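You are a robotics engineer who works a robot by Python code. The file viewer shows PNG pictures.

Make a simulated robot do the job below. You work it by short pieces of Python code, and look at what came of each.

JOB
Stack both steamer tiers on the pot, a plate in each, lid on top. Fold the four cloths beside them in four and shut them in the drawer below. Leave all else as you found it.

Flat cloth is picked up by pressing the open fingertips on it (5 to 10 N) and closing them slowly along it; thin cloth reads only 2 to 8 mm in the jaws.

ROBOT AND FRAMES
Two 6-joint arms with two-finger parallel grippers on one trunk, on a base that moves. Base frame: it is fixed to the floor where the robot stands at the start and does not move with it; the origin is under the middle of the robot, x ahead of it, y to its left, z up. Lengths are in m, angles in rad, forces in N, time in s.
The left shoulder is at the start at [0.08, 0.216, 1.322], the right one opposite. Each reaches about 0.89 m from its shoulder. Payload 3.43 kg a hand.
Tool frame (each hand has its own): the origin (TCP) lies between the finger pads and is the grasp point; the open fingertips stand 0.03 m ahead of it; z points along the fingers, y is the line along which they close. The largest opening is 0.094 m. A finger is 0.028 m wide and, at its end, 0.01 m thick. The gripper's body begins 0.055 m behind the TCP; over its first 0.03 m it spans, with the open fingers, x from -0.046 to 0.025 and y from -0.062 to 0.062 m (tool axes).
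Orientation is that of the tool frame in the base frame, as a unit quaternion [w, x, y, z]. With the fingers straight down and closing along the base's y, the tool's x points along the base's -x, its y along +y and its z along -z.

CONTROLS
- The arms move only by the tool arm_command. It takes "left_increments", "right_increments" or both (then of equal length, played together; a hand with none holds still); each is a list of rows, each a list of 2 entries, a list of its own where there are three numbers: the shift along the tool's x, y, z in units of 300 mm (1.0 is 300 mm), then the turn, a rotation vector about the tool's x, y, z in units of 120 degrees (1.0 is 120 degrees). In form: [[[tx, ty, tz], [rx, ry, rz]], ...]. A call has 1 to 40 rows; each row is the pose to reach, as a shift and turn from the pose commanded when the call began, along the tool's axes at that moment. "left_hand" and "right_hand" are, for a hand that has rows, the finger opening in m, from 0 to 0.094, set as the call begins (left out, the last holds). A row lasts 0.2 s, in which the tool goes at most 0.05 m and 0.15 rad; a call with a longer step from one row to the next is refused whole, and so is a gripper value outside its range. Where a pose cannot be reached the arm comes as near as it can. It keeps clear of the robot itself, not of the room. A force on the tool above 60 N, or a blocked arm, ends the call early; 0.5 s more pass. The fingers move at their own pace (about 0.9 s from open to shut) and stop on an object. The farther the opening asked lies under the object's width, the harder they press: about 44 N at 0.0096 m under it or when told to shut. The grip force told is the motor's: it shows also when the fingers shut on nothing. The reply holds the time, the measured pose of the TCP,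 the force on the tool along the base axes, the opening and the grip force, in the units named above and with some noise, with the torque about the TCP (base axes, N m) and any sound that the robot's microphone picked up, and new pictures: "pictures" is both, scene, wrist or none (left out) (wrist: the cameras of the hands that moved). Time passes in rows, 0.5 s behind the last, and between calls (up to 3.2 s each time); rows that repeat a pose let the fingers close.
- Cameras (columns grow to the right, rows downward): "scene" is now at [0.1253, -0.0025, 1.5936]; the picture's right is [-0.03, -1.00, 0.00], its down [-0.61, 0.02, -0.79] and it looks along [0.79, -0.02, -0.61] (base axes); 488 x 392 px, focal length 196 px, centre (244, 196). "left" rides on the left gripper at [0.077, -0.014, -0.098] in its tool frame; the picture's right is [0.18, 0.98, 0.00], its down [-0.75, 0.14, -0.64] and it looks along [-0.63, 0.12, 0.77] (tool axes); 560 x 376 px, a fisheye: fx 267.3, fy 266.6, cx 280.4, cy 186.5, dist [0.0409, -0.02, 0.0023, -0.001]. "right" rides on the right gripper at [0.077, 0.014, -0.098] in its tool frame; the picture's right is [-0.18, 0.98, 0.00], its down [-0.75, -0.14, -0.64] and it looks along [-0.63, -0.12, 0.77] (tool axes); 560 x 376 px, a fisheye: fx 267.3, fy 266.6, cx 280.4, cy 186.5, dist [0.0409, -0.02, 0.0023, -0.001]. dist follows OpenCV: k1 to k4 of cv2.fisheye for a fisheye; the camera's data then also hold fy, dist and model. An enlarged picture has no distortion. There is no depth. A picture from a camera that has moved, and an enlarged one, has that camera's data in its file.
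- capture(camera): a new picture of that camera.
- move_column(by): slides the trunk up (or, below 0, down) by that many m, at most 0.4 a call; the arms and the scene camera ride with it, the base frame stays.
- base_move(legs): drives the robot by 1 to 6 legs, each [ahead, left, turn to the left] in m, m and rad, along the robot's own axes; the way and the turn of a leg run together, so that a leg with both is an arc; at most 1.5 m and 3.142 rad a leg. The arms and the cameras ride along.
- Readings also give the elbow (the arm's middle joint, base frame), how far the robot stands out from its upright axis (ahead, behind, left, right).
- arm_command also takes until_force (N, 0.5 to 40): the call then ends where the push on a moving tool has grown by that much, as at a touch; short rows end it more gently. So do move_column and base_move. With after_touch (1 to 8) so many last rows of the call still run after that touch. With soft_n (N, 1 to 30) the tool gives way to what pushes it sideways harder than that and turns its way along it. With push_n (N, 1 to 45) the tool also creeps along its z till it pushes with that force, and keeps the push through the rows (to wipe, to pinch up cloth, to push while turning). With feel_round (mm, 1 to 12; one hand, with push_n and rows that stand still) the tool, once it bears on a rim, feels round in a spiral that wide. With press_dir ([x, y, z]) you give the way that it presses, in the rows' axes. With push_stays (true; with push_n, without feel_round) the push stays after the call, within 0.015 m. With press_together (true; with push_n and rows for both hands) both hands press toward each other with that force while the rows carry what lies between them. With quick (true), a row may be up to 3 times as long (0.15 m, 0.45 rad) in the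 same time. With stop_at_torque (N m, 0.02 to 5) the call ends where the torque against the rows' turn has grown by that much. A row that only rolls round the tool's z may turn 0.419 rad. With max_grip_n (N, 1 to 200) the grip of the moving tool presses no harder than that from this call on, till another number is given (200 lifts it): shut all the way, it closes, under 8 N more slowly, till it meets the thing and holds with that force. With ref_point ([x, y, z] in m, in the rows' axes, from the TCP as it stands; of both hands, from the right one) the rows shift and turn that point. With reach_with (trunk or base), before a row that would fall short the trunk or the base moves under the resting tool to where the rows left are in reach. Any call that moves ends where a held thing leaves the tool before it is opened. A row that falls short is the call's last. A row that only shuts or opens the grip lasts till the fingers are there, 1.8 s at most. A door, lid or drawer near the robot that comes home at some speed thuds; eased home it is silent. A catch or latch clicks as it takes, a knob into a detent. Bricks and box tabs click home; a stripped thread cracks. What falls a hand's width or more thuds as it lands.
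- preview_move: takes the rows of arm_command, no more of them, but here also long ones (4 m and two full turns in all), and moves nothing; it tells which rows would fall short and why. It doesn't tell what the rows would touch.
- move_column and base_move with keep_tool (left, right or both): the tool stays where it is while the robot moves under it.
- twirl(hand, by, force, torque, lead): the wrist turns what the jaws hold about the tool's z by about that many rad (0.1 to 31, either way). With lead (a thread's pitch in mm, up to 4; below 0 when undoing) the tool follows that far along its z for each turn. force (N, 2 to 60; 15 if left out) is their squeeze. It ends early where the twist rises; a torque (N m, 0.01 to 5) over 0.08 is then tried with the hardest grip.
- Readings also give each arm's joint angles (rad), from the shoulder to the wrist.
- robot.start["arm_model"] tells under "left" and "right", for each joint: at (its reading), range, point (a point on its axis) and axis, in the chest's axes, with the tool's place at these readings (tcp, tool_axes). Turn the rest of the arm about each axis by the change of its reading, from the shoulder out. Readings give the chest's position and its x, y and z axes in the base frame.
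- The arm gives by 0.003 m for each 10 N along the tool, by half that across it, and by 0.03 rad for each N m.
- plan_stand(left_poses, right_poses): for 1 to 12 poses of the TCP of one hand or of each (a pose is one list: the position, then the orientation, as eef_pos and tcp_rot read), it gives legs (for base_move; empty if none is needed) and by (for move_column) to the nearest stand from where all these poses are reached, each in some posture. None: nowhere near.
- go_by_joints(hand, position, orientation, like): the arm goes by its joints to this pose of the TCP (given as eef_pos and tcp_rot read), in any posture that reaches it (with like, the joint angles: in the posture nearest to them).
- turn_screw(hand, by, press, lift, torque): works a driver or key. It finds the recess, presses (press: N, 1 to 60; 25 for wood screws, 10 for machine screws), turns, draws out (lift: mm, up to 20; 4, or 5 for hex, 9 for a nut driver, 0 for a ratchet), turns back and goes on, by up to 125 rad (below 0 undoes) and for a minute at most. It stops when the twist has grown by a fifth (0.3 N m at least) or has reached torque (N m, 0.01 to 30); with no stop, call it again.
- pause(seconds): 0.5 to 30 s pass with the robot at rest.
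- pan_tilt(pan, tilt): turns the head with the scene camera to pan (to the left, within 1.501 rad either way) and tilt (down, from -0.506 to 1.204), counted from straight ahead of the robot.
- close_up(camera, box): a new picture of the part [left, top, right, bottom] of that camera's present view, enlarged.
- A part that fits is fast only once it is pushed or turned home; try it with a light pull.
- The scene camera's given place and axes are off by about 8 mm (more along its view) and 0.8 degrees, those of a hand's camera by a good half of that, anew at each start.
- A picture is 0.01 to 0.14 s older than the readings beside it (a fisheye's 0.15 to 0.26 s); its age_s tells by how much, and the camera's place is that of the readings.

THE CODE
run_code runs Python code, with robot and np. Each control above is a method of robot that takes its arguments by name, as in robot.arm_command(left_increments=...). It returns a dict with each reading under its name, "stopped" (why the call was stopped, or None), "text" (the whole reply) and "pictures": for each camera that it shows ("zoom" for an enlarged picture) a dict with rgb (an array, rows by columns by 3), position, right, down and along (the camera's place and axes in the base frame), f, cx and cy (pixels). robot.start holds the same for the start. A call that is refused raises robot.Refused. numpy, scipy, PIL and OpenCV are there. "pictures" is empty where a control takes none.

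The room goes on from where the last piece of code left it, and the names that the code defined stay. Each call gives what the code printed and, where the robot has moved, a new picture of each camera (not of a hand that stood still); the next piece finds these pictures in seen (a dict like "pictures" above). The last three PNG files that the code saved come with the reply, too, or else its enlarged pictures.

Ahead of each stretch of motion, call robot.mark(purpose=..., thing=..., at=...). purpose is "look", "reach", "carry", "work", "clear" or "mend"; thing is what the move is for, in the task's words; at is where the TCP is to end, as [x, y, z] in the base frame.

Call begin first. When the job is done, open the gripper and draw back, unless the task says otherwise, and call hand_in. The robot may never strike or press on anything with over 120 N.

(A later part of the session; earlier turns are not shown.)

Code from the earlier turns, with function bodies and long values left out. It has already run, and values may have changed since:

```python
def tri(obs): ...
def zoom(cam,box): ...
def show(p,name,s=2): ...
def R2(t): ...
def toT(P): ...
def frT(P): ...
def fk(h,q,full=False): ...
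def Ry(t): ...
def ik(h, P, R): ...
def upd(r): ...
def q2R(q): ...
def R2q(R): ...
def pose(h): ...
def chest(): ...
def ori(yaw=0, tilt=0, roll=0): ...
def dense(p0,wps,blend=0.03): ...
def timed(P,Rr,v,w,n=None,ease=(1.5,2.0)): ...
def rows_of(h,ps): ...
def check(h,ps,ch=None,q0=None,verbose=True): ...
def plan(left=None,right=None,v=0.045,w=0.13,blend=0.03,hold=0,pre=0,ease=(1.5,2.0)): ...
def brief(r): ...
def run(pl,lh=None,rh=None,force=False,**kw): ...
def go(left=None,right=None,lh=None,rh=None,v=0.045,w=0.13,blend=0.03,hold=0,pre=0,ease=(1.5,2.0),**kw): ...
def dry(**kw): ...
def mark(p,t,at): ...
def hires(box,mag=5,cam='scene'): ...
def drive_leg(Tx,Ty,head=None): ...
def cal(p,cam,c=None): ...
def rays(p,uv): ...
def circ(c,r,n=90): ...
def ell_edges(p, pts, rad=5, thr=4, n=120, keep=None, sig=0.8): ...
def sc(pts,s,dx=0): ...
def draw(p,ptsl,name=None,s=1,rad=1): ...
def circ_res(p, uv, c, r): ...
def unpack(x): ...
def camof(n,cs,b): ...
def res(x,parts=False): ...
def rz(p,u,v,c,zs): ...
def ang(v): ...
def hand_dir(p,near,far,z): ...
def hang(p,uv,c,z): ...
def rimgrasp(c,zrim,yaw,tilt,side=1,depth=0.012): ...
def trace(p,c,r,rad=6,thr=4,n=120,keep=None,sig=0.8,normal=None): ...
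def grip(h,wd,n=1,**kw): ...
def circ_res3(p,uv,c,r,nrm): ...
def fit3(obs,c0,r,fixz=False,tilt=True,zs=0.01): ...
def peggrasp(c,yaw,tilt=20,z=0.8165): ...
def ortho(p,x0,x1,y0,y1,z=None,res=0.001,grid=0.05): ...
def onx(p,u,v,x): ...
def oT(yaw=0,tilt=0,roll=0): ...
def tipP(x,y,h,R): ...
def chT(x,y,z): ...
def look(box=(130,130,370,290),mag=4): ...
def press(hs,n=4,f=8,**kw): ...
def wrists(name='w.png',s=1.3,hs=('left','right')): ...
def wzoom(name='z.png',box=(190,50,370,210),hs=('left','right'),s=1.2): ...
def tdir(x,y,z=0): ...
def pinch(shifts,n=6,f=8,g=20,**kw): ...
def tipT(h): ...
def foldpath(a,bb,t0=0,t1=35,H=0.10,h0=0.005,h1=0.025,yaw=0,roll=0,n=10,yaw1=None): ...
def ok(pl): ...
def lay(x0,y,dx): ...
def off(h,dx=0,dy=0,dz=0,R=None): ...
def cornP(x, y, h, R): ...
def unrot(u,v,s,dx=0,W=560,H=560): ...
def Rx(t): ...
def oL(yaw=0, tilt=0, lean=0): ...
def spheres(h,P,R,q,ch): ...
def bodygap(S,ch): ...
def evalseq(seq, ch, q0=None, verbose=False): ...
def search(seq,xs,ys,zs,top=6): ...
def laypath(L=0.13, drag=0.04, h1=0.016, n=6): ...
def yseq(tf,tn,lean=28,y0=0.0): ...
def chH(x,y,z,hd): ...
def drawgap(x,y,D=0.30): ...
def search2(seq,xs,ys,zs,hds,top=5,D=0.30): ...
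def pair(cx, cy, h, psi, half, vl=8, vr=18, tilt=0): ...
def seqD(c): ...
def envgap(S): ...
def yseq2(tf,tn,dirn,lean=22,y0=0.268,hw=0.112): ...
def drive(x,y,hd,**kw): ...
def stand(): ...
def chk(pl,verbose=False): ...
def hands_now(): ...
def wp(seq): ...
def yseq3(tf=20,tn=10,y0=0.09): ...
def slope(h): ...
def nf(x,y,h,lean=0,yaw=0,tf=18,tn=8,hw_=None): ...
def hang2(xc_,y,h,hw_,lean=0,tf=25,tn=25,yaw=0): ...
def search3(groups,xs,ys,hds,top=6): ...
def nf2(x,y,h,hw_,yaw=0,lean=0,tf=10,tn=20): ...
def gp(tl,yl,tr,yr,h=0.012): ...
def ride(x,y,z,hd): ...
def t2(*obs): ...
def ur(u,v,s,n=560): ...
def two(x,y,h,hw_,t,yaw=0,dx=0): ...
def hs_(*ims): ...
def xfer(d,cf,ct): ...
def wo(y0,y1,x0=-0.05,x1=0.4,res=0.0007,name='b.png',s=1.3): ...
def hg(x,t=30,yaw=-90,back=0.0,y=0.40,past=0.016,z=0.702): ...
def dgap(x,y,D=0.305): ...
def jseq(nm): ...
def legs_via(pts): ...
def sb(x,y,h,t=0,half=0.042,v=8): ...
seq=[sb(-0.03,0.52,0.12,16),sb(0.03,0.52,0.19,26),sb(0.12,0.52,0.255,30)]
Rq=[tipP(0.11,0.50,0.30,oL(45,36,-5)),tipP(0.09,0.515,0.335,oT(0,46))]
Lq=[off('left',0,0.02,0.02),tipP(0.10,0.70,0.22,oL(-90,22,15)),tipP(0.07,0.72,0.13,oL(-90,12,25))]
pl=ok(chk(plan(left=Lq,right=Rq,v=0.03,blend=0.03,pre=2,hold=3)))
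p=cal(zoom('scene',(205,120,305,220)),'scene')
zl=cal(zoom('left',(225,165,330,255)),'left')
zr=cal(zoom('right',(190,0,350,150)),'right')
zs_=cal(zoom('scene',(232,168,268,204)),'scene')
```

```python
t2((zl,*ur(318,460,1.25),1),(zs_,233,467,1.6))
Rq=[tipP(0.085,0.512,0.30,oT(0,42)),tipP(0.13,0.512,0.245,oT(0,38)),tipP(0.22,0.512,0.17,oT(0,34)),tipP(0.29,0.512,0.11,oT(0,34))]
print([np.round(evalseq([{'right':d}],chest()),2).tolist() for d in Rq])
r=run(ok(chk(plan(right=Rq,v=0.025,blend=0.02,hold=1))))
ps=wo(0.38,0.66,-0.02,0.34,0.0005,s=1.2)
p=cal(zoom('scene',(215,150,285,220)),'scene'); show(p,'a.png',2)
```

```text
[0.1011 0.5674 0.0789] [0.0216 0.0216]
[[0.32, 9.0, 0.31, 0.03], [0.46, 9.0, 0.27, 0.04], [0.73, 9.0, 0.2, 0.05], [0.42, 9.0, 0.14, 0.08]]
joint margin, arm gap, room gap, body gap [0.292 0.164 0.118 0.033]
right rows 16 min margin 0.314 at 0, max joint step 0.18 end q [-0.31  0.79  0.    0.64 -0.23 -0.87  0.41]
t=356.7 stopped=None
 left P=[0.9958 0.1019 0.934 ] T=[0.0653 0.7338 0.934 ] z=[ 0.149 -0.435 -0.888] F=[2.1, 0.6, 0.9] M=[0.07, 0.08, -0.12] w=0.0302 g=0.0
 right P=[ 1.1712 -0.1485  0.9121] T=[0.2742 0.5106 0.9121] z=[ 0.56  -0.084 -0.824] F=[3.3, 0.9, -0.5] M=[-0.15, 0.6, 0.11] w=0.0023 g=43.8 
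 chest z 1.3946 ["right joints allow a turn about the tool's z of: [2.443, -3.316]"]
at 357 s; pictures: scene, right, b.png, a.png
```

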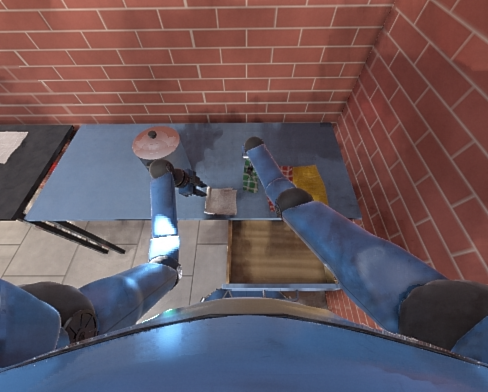

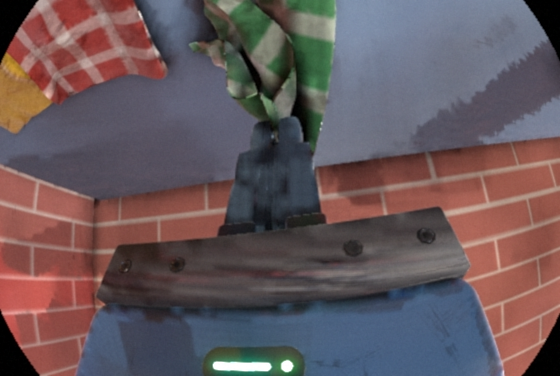

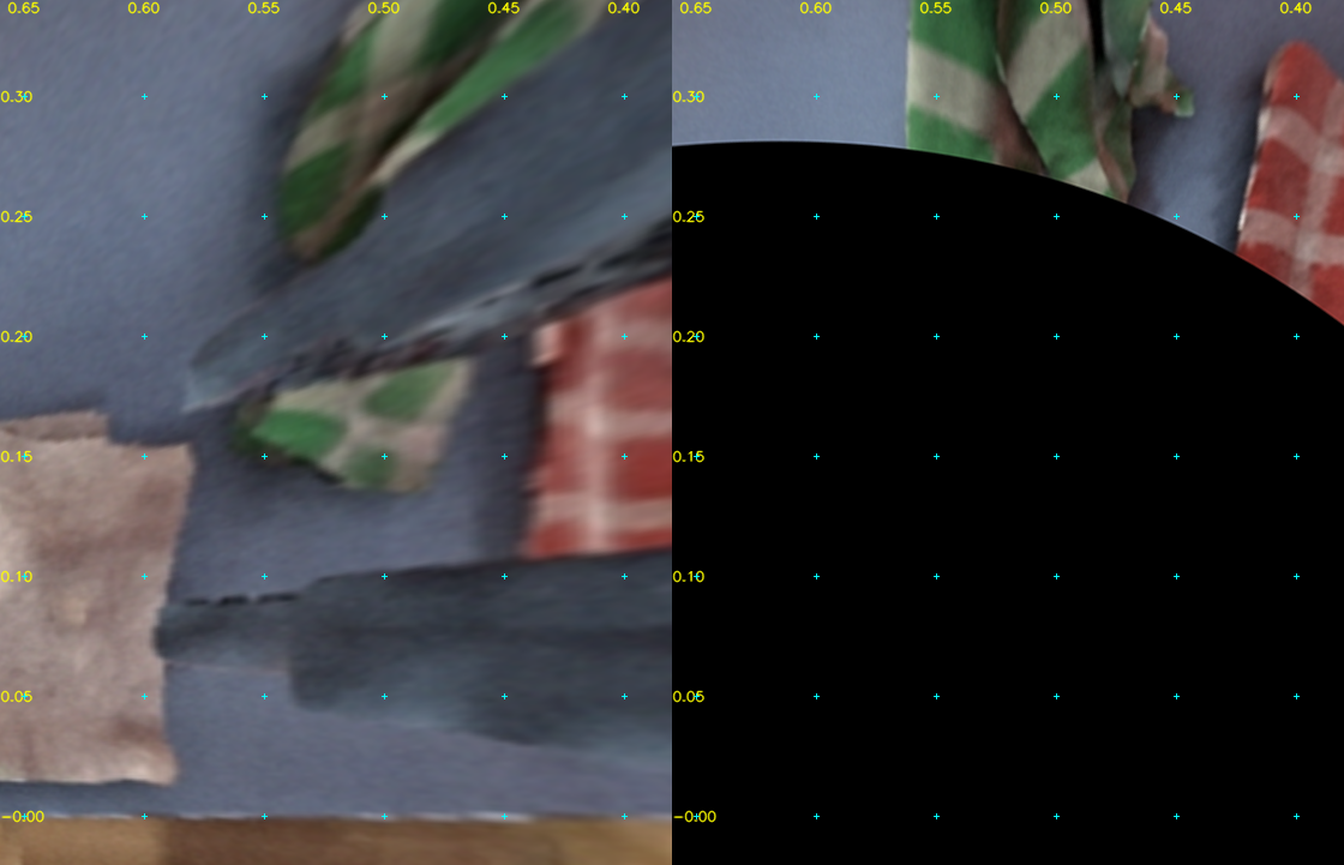

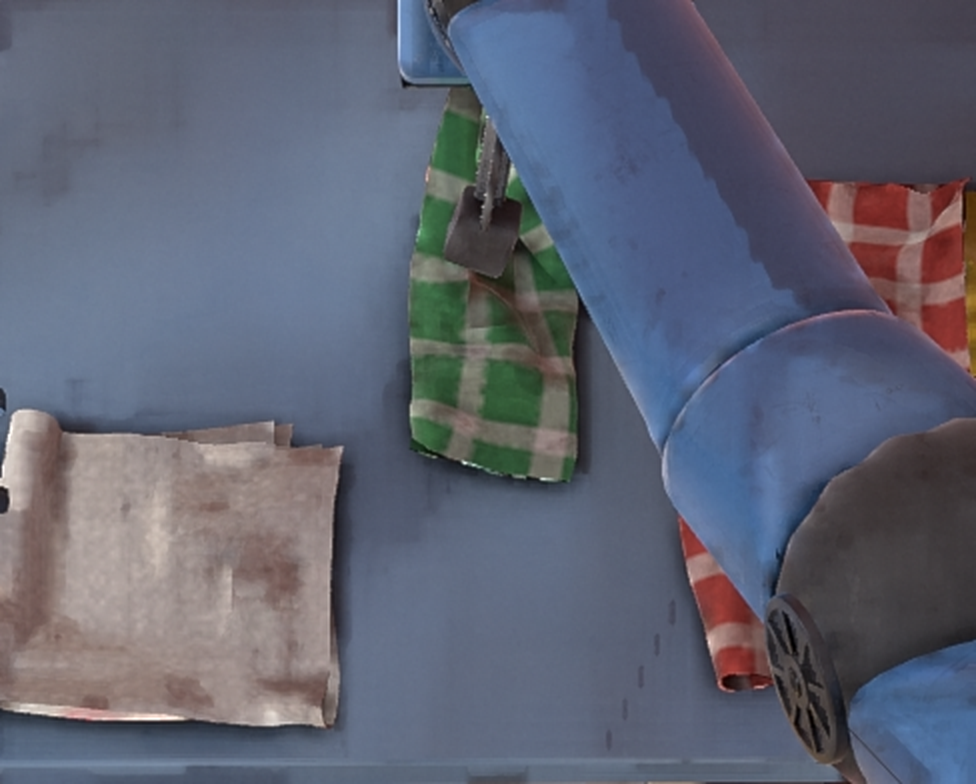

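```python
p=cal(zoom('scene',(236,164,268,198)),'scene'); show(p,'a.png',2.2)
zl=cal(zoom('left',(255,130,375,240)),'left'); show(np.rot90(zl['rgb'],2),'z.png',1.7)
zr=cal(zoom('right',(170,0,370,170)),'right'); show(np.rot90(zr['rgb'],2),'b.png',1.5)
```

```text
at 357 s; pictures: a.png, z.png, b.png
```

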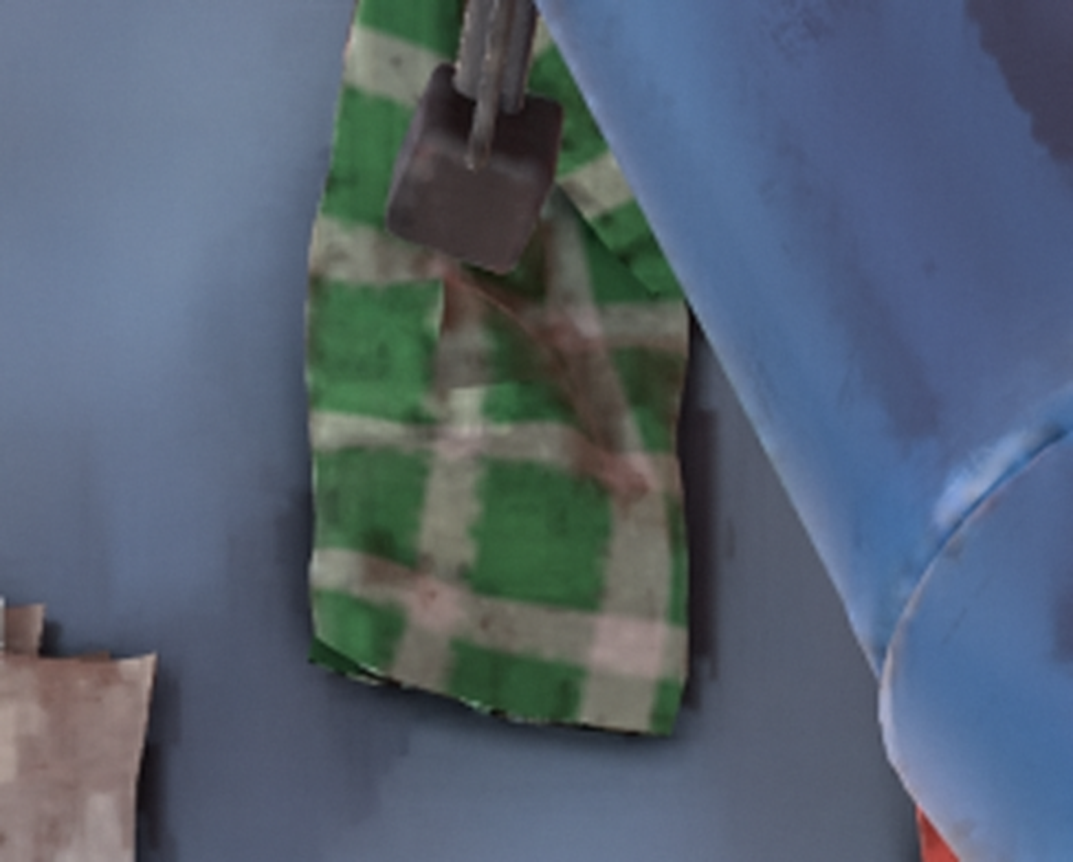

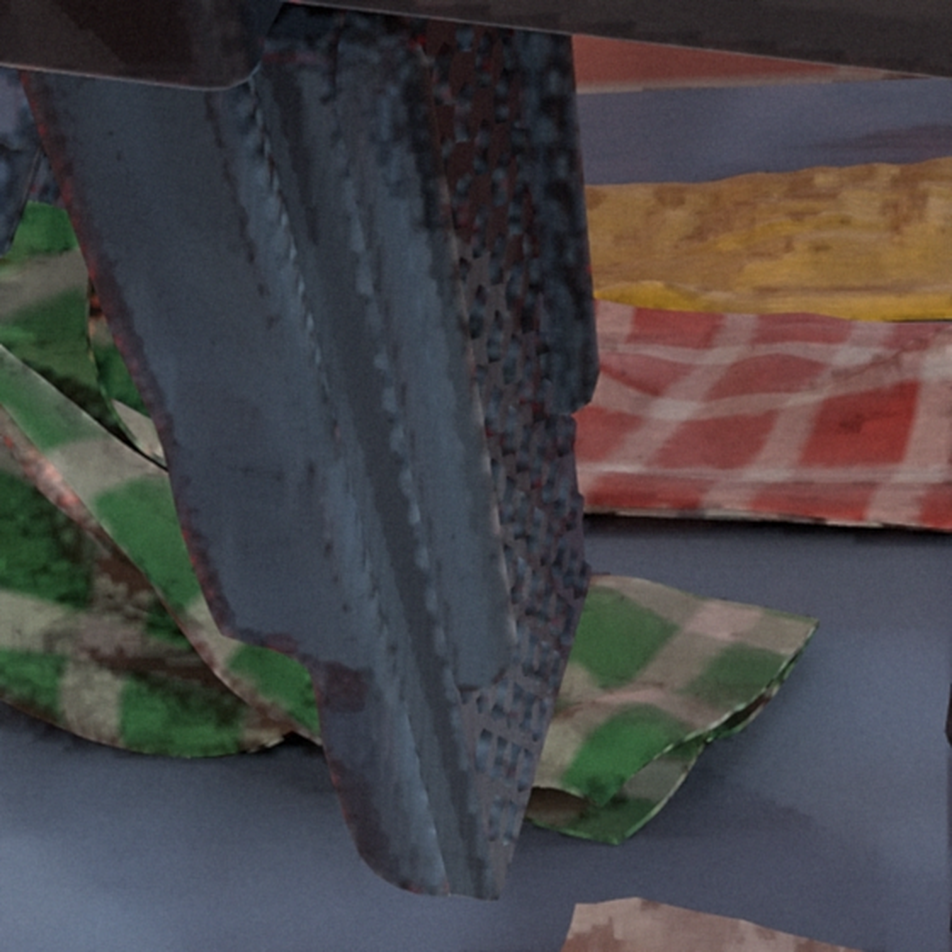

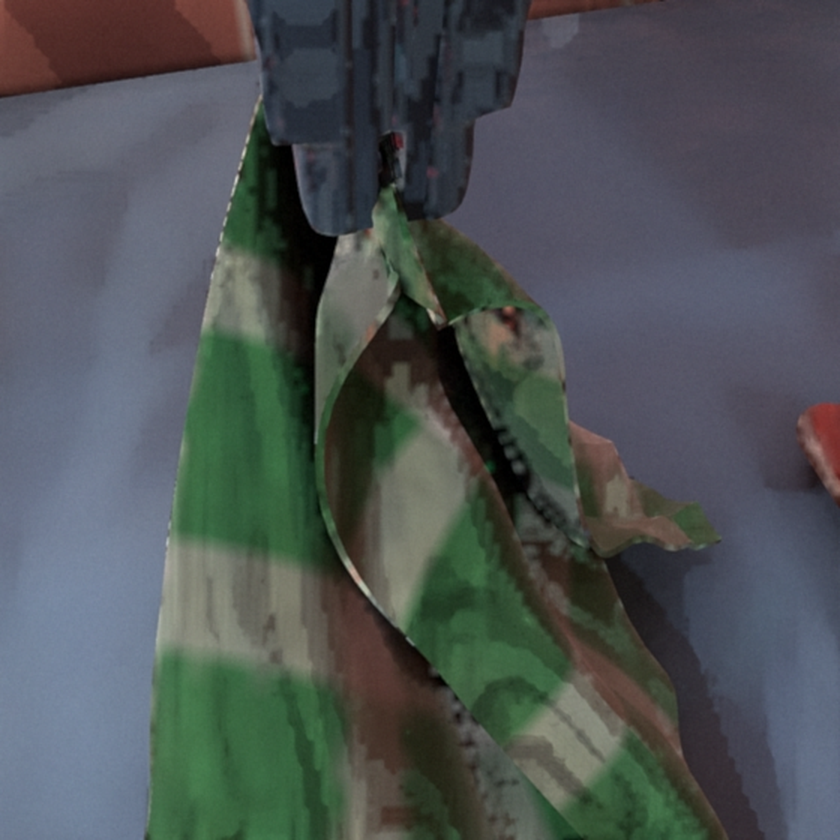

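```python
sx,sy,sh=stand()
for x,h,t in [(0.33,0.095,46),(0.345,0.10,52),(0.355,0.10,56)]:
    print(x,np.round(evalseq([{'right':tipP(x,0.52,h,oT(0,t))}],chest()),2))
for x,h,t in [(0.35,0.04,50),(0.37,0.04,56)]:
    print(x,np.round(evalseq([{'right':tipP(x,0.52,h,oT(0,t))}],chH(sx,sy,1.335,sh)),2))
```

```text
0.33 [-1  9  9  9]
0.345 [-1  9  9  9]
0.355 [-1  9  9  9]
0.35 [-1  9  9  9]
0.37 [-1  9  9  9]
at 357 s; pictures: none, as the robot has not moved
```

```python
Rq=[tipP(0.295,0.55,0.07,oT(10,37)),tipP(0.287,0.595,0.035,oT(20,38))]
for z in (1.335,1.32,1.305): print(z,[np.round(evalseq([{'right':d}],chH(sx,sy,z,sh)),2).tolist() for d in [pose('right')]+Rq])
Rq2=[tipP(0.295,0.55,0.07,oL(10,37,-4)),tipP(0.287,0.595,0.035,oL(20,38,-12))]
for z in (1.335,1.32,1.305): print(z,[np.round(evalseq([{'right':d}],chH(sx,sy,z,sh)),2).tolist() for d in Rq2])
```

```text
1.335 [[0.69, 9.0, 0.14, 0.07], [0.46, 9.0, 0.1, 0.07], [-1, 9, 9, 9]]
1.32 [[0.74, 9.0, 0.14, 0.07], [0.54, 9.0, 0.1, 0.07], [0.25, 9.0, 0.06, 0.08]]
1.305 [[0.78, 9.0, 0.14, 0.07], [0.61, 9.0, 0.1, 0.07], [0.38, 9.0, 0.06, 0.07]]
1.335 [[0.44, 9.0, 0.1, 0.07], [-1, 9, 9, 9]]
1.32 [[0.52, 9.0, 0.1, 0.07], [0.28, 9.0, 0.05, 0.07]]
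1.305 [[0.59, 9.0, 0.1, 0.07], [0.41, 9.0, 0.05, 0.07]]
at 357 s; pictures: none, as the robot has not moved
```

```python
r=upd(robot.move_column(by=1.315-1.3946,keep_tool='right')); brief(r)
r=run(ok(chk(plan(right=Rq,v=0.02,blend=0.02,hold=1))))
p=cal(zoom('scene',(225,145,285,200)),'scene'); show(p,'a.png',2.0)
zr=cal(zoom('right',(120,0,380,190)),'right'); show(np.rot90(zr['rgb'],2),'b.png',1.5)
```

```text
t=359.2 stopped=None
 left P=[0.9955 0.1023 0.8547] T=[0.065  0.7342 0.8547] z=[ 0.15  -0.436 -0.887] F=[1.4, 2.4, 1.3] M=[-0.1, 0.15, -0.13] w=0.0302 g=0.0
 right P=[ 1.171  -0.1482  0.9128] T=[0.274  0.5109 0.9128] z=[ 0.559 -0.081 -0.825] F=[3.1, 1.0, -1.0] M=[-0.01, 0.46, 0.0] w=0.0023 g=44.4 
 chest z 1.3153 
joint margin, arm gap, room gap, body gap [0.293 0.142 0.059 0.071]
right rows 9 min margin 0.327 at 7, max joint step 0.08 end q [-0.37  0.83  0.    0.55 -0.02 -0.71  0.04]
t=361.3 stopped=None
 left P=[0.9955 0.1022 0.8545] T=[0.065  0.7341 0.8545] z=[ 0.149 -0.435 -0.888] F=[1.3, 2.4, 1.4] M=[-0.1, 0.15, -0.16] w=0.0302 g=0.0
 right P=[ 1.1774 -0.0699  0.835 ] T=[0.2693 0.5893 0.835 ] z=[ 0.598  0.124 -0.791] F=[2.7, 1.6, -0.7] M=[-0.22, 0.17, -0.05] w=0.0023 g=43.5 
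 chest z 1.3153 ["right joints allow a turn about the tool's z of: [2.967, -2.967]"]
at 361 s; pictures: scene, right, left, a.png, b.png
```

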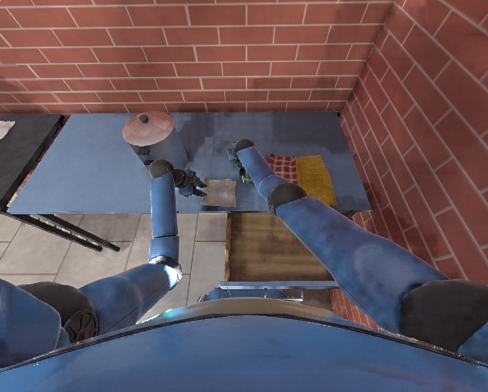

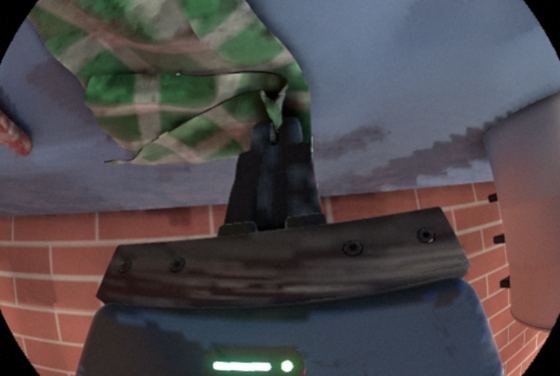

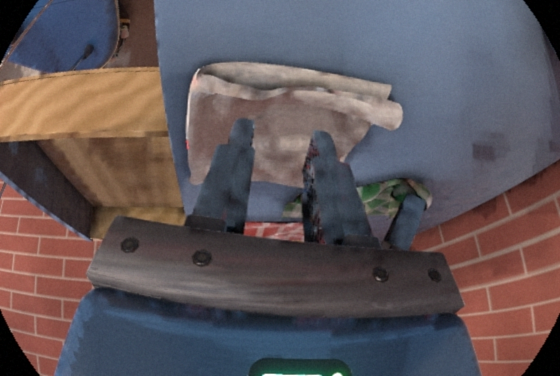

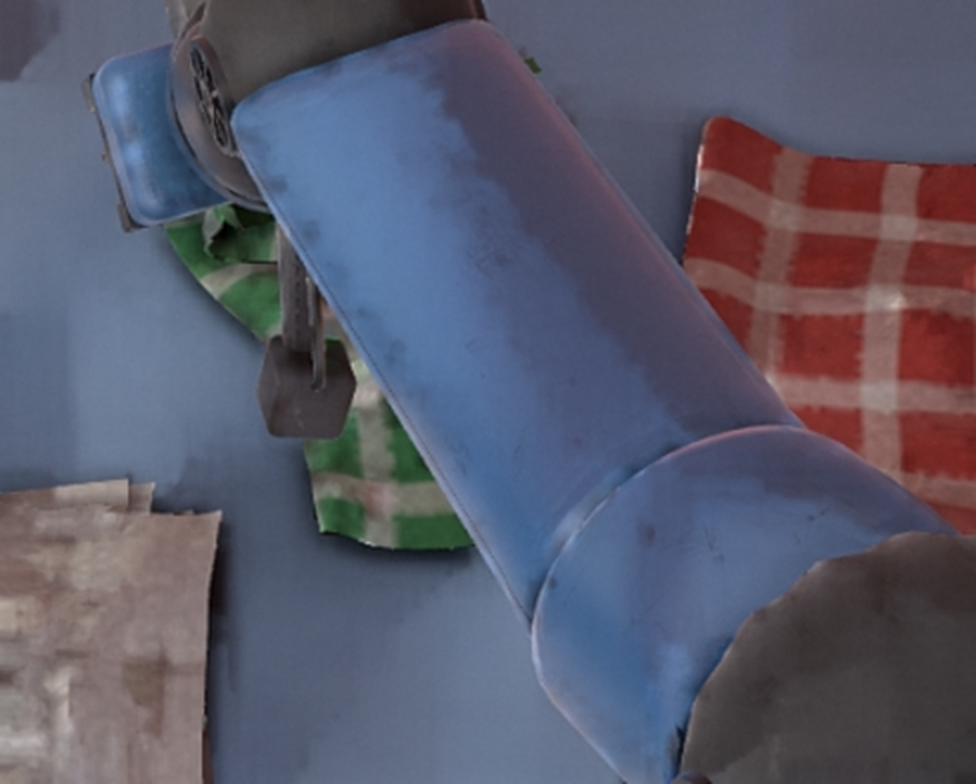

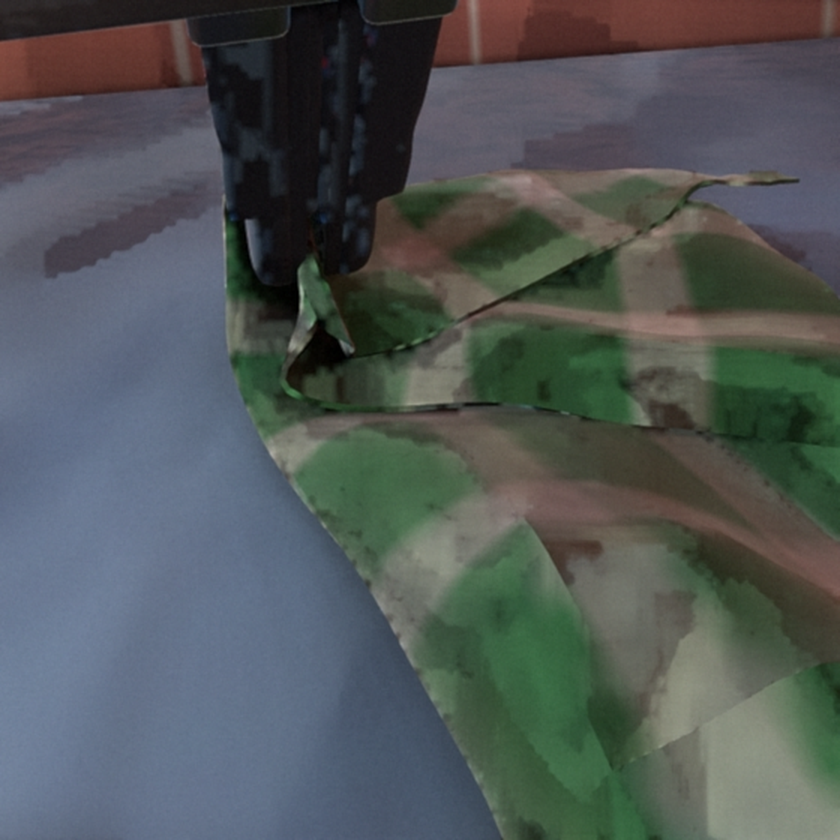

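```python
mark('clear','green cloth',pose('right')[0]+np.array([0,0,0.08]))
r=grip('right',0.022,2)
r=upd(robot.move_column(by=1.39-1.3153))
hv=sb(0.03,0.669,0.055,0)
mark('reach','beige cloth',sb(0.03,0.669,0.006)['right'][0])
r=run(ok(chk(plan(left=[tipP(0.04,0.73,0.10,oL(-90,4,12)),hv['left']],right=[tipP(0.13,0.59,0.11,oL(65,14,-6)),hv['right']],v=0.04,blend=0.04))),lh=0.05,rh=0.05)
ps=wo(0.57,0.77,-0.04,0.19,0.0003,s=1.0)
p=cal(zoom('scene',(225,150,285,205)),'scene'); show(ortho(p,0.1,0.4,0.42,0.66,res=0.0004,grid=0.025),'a.png',1.2)
wl,wr=wrists()
```

```text
t=362.3 stopped=None
 left P=[0.9956 0.1023 0.8544] T=[0.0651 0.7342 0.8544] z=[ 0.149 -0.435 -0.888] F=[1.3, 2.4, 1.3] M=[-0.09, 0.13, -0.14] w=0.0302 g=0.0
 right P=[ 1.1775 -0.07    0.8349] T=[0.2694 0.5892 0.8349] z=[ 0.599  0.131 -0.79 ] F=[3.2, 2.0, -0.8] M=[-0.26, 0.27, -0.05] w=0.0224 g=0.1 
 chest z 1.3153 ["right joints allow a turn about the tool's z of: [2.967, -2.967]"]
joint margin, arm gap, room gap, body gap [0.206 0.016 0.119 0.032]
left rows 13 min margin 0.206 at 6, max joint step 0.04 end q [-0.04  0.22  0.    1.53  0.14 -1.75 -1.51]
right rows 13 min margin 0.397 at 0, max joint step 0.14 end q [-0.55  0.44  0.    1.21  0.12 -1.58 -1.02]
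t=366.8 stopped=None
 left P=[0.9578 0.0878 0.8612] T=[0.0297 0.7145 0.8612] z=[-0.014 -0.136 -0.991] F=[1.1, 0.1, 2.2] M=[-0.07, 0.06, -0.09] w=0.0502 g=0.0
 right P=[ 0.9447 -0.0035  0.8608] T=[0.0296 0.6223 0.8608] z=[ 0.018  0.135 -0.991] F=[3.6, 0.9, 0.1] M=[0.04, 0.61, 0.28] w=0.0503 g=0.0 
 chest z 1.3891 ["left joints allow a turn about the tool's z of: [1.396, -4.363]", "right joints allow a turn about the tool's z of: [4.014, -1.92]"]
at 367 s; pictures: scene, right, left, b.png, a.png, w.png
```

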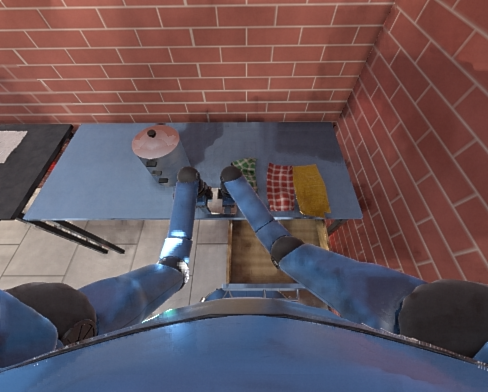

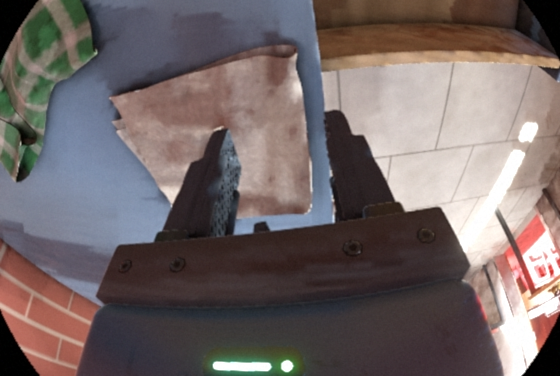

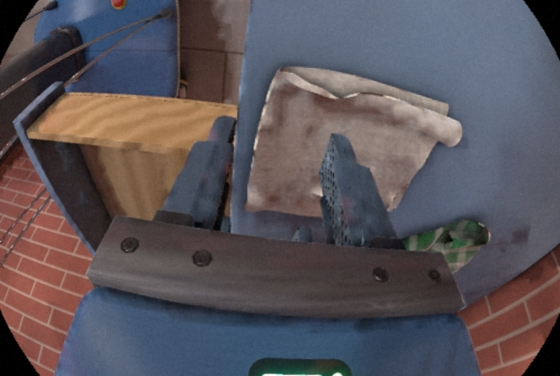

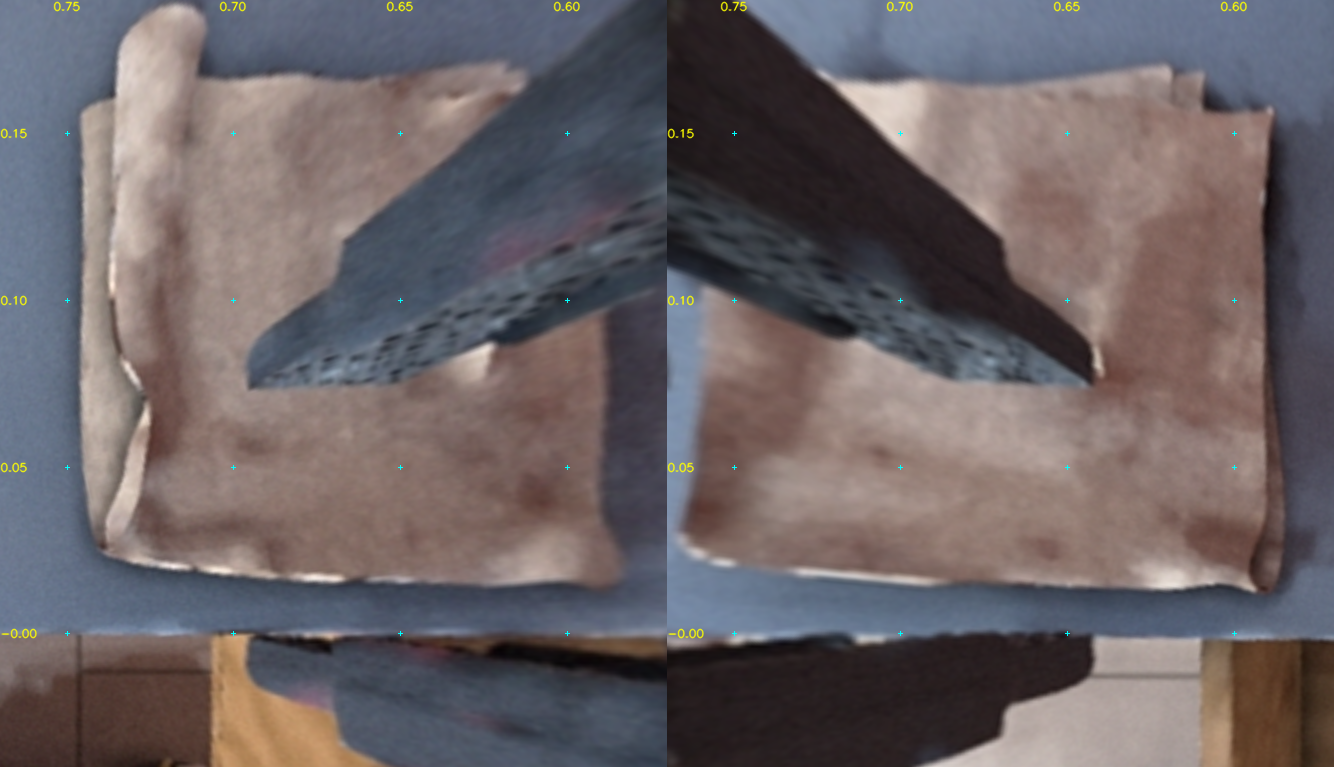

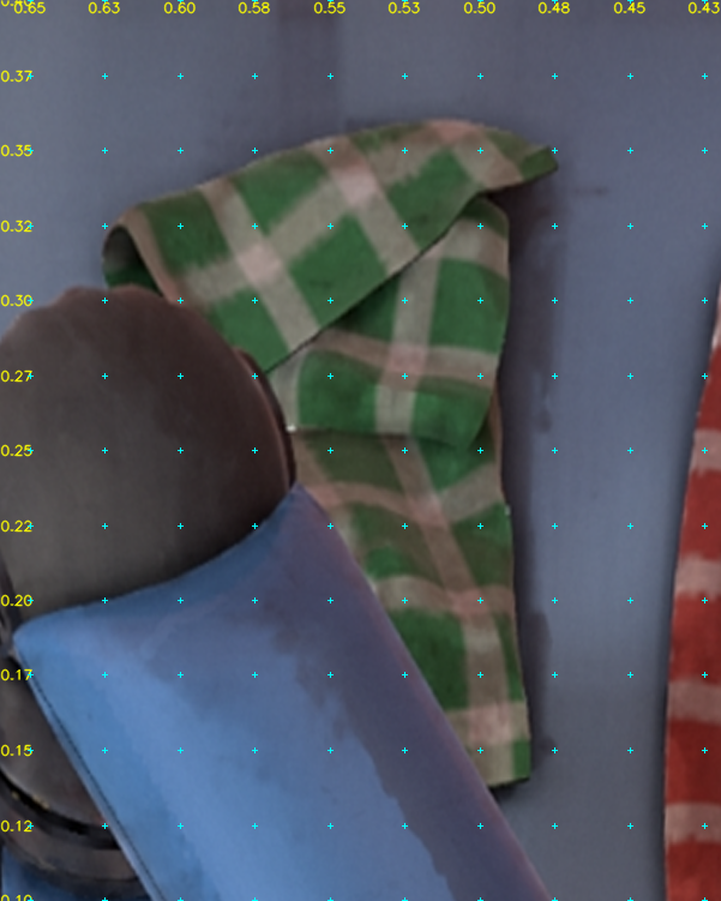

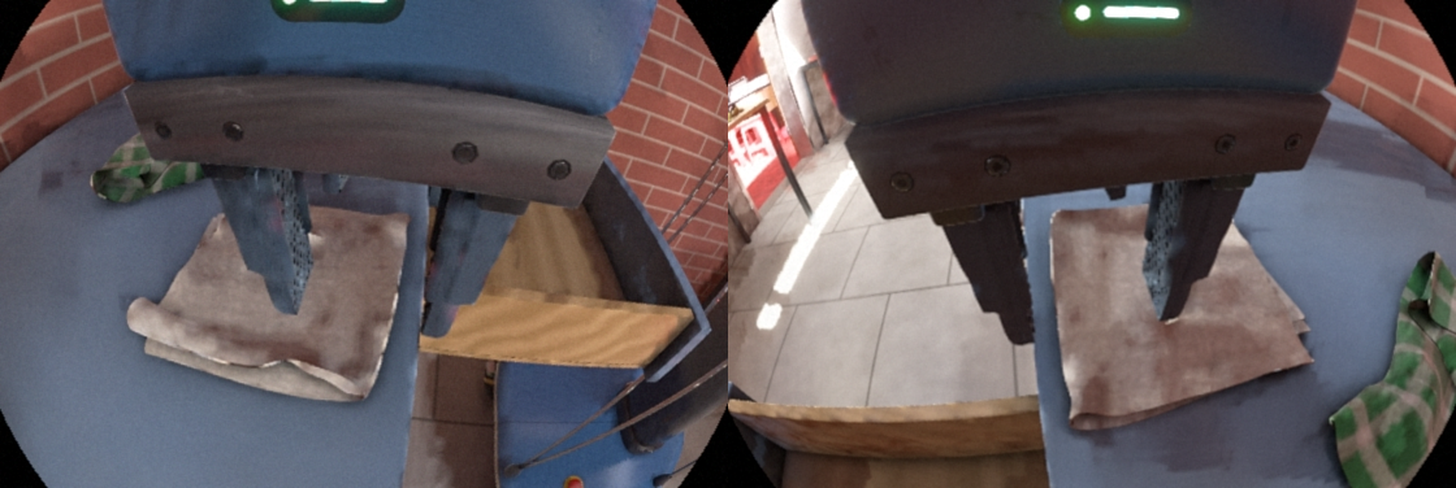

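```python
a=zoom('right',(240,25,330,105)); b=zoom('right',(95,65,250,175)); show(hs_(np.rot90(a['rgb'],2),np.rot90(b['rgb'],2)),'a.png',1.3)
a=zoom('left',(240,50,380,150)); b=zoom('left',(285,160,355,225)); show(hs_(np.rot90(a['rgb'],2),np.rot90(b['rgb'],2)),'z.png',1.3)
```

```text
at 367 s; pictures: a.png, z.png
```

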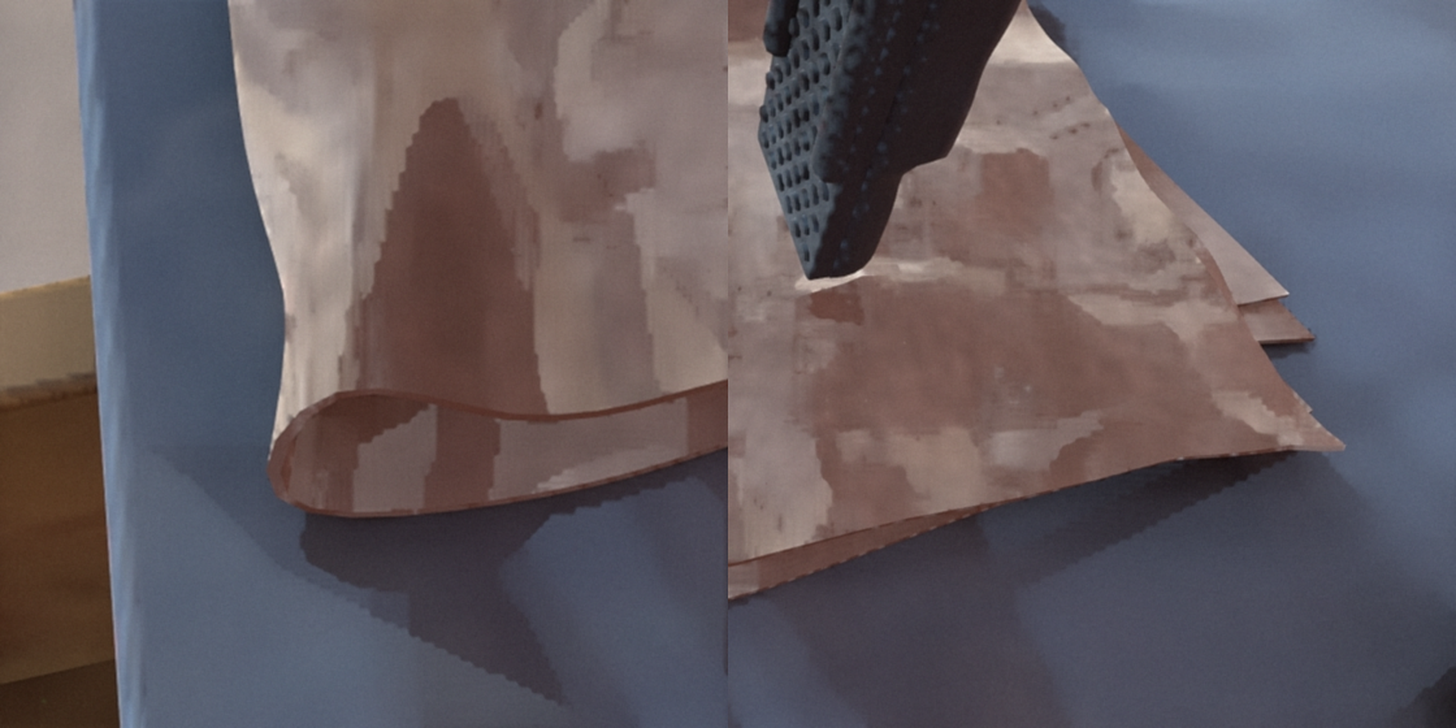

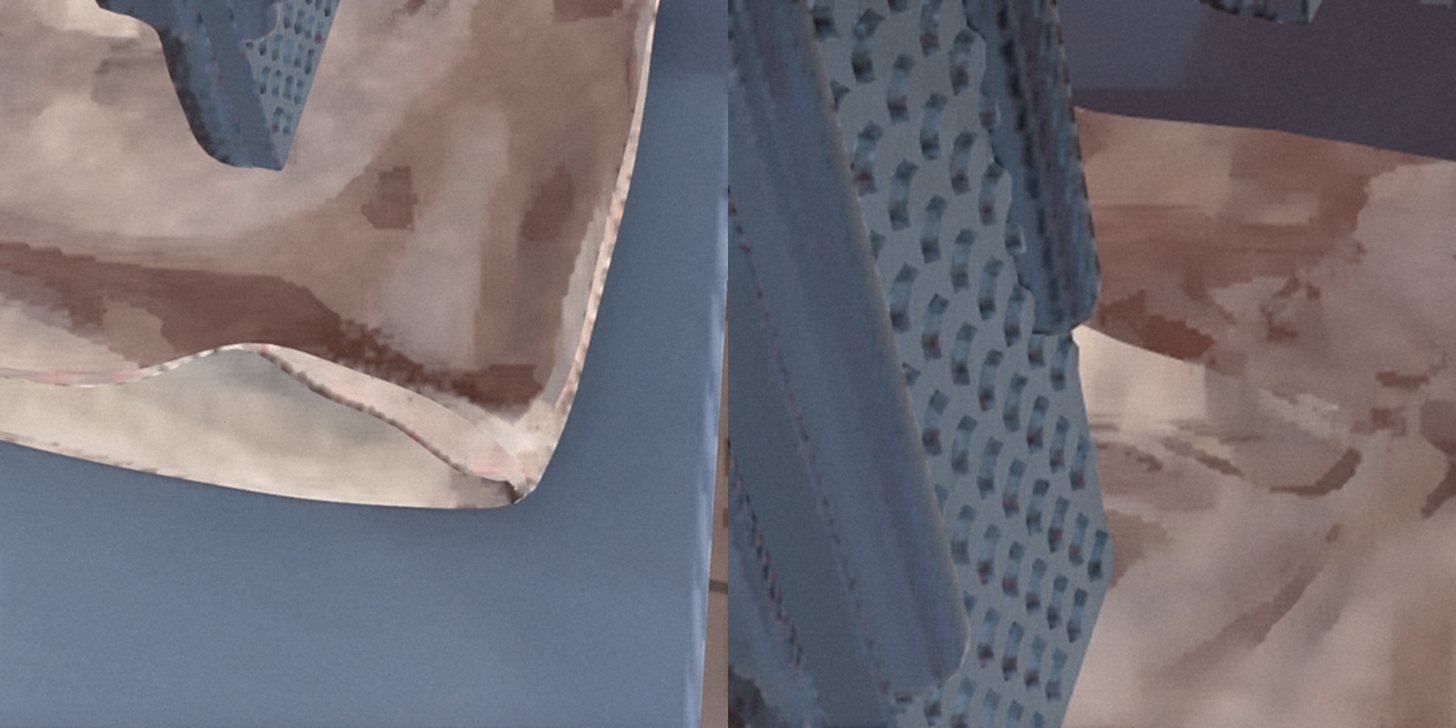

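```python
def sby(xl,xr,y,h,t,half=0.041,v=8):
    return {'left':sb(xl,y,h,t,half,v)['left'],'right':sb(xr,y,h,t,half,v)['right']}
seq=[sby(0.036,0.033,0.674,0.03,5),sby(0.036,0.033,0.674,0.0145,5)]
r=run(ok(chk(plan(**wp(seq),v=0.018,blend=0.008,ease=(1.5,2.5)))))
r=press(['left','right'],4,8)
zl,zr=wzoom('z.png',box=(180,30,390,220),s=1.3)
```

```text
joint margin, arm gap, room gap, body gap [0.288 0.014 0.088 0.029]
left rows 5 min margin 0.288 at 0, max joint step 0.07 end q [-0.03  0.18  0.    1.46  0.14 -1.55 -1.55]
right rows 5 min margin 0.454 at 0, max joint step 0.07 end q [-0.58  0.42  0.    1.11  0.07 -1.39 -1.01]
t=368.3 stopped=None
 left P=[0.9627 0.092  0.8205] T=[0.034  0.7194 0.8205] z=[ 0.06  -0.149 -0.987] F=[-0.6, 1.7, 2.5] M=[-0.09, -0.16, -0.03] w=0.0502 g=0.1
 right P=[0.947  0.0027 0.8209] T=[0.031  0.6288 0.8209] z=[ 0.104  0.123 -0.987] F=[1.9, 0.6, 0.8] M=[-0.11, 0.22, 0.19] w=0.0503 g=0.1 
 chest z 1.3891 ["left joints allow a turn about the tool's z of: [1.396, -2.618]", "right joints allow a turn about the tool's z of: [2.618, -1.92]"]
t=369.5 stopped=None
 left P=[0.9626 0.0908 0.8158] T=[0.034  0.7182 0.8158] z=[ 0.06  -0.149 -0.987] F=[2.3, 2.1, 3.2] M=[-0.21, 0.2, -0.12] w=0.0502 g=0.1
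 right P=[0.9477 0.0037 0.8143] T=[0.0315 0.6298 0.8143] z=[ 0.098  0.121 -0.988] F=[0.2, -0.9, 9.4] M=[-0.13, 0.71, 0.26] w=0.0504 g=0.8 
 chest z 1.3892 ["left joints allow a turn about the tool's z of: [1.396, -2.443]", "right joints allow a turn about the tool's z of: [4.014, -1.92]"]
at 370 s; pictures: scene, right, left, z.png
```

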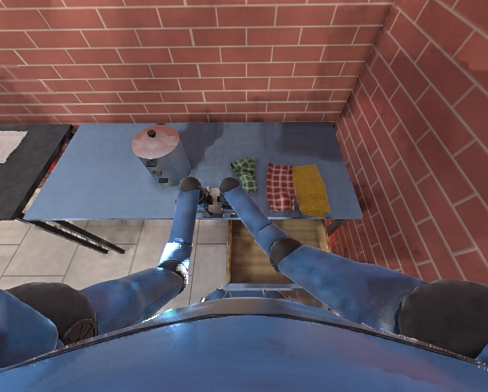

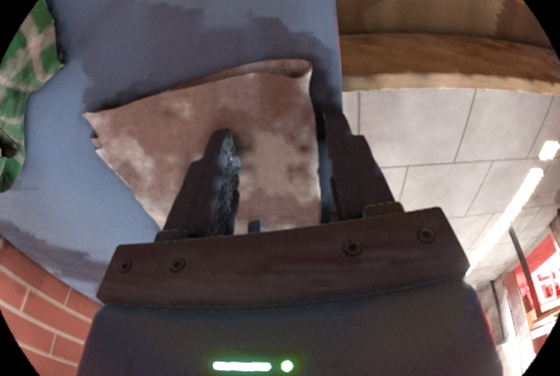

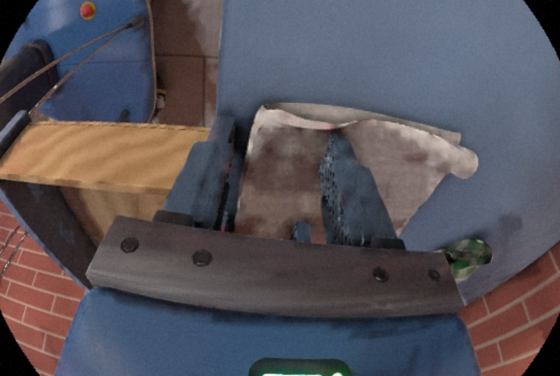

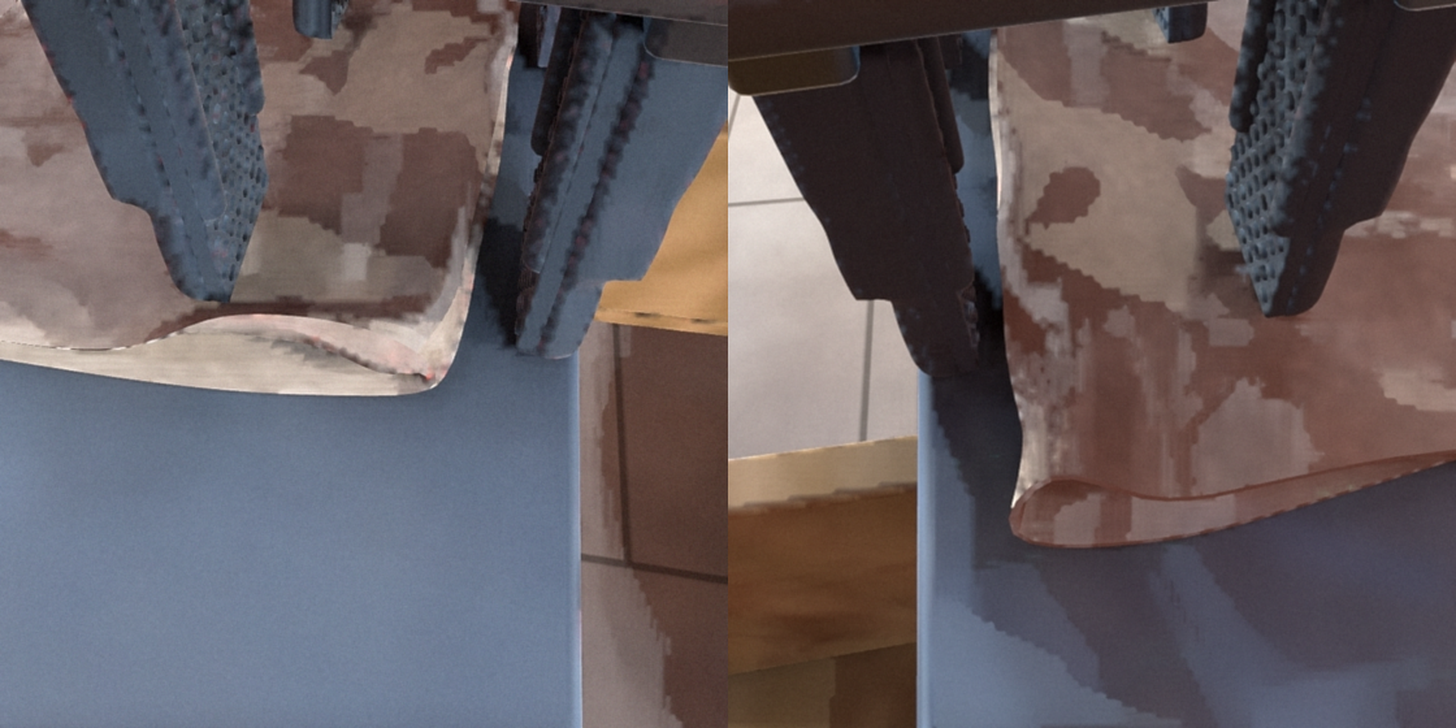

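```python
mark('work','beige cloth',pose('right')[0]+tdir(0.018,0,0))
r=press(['left'],2,8)
r=pinch({'left':(0.018,0),'right':(0.018,0)},f=8)
zl,zr=wzoom('z.png',box=(180,30,390,220),s=1.3)
```

```text
t=370.2 stopped=None
 left P=[0.9621 0.091  0.8143] T=[0.0335 0.7183 0.8143] z=[ 0.06  -0.149 -0.987] F=[-1.2, 1.7, 4.5] M=[-0.02, 0.05, -0.01] w=0.0504 g=0.5
 right P=[0.9477 0.0037 0.8142] T=[0.0315 0.6298 0.8142] z=[ 0.095  0.121 -0.988] F=[1.3, -1.3, 7.7] M=[-0.16, 0.6, 0.29] w=0.0503 g=0.0 
 chest z 1.3891 ["left joints allow a turn about the tool's z of: [1.396, -2.618]"]
t=371.9 stopped=None
 left P=[0.981  0.0877 0.8138] T=[0.0527 0.7177 0.8138] z=[ 0.065 -0.152 -0.986] F=[-2.3, 0.5, 5.6] M=[-0.37, -0.31, -0.06] w=0.0237 g=1.3
 right P=[0.9666 0.0015 0.8135] T=[0.0505 0.6303 0.8135] z=[ 0.107  0.123 -0.987] F=[0.4, -0.1, 6.6] M=[-0.19, 0.23, -0.04] w=0.0257 g=1.0 
 chest z 1.3891 ["left joints allow a turn about the tool's z of: [1.396, -2.618]", "right joints allow a turn about the tool's z of: [2.618, -1.92]"]
at 373 s; pictures: scene, right, left, z.png
```

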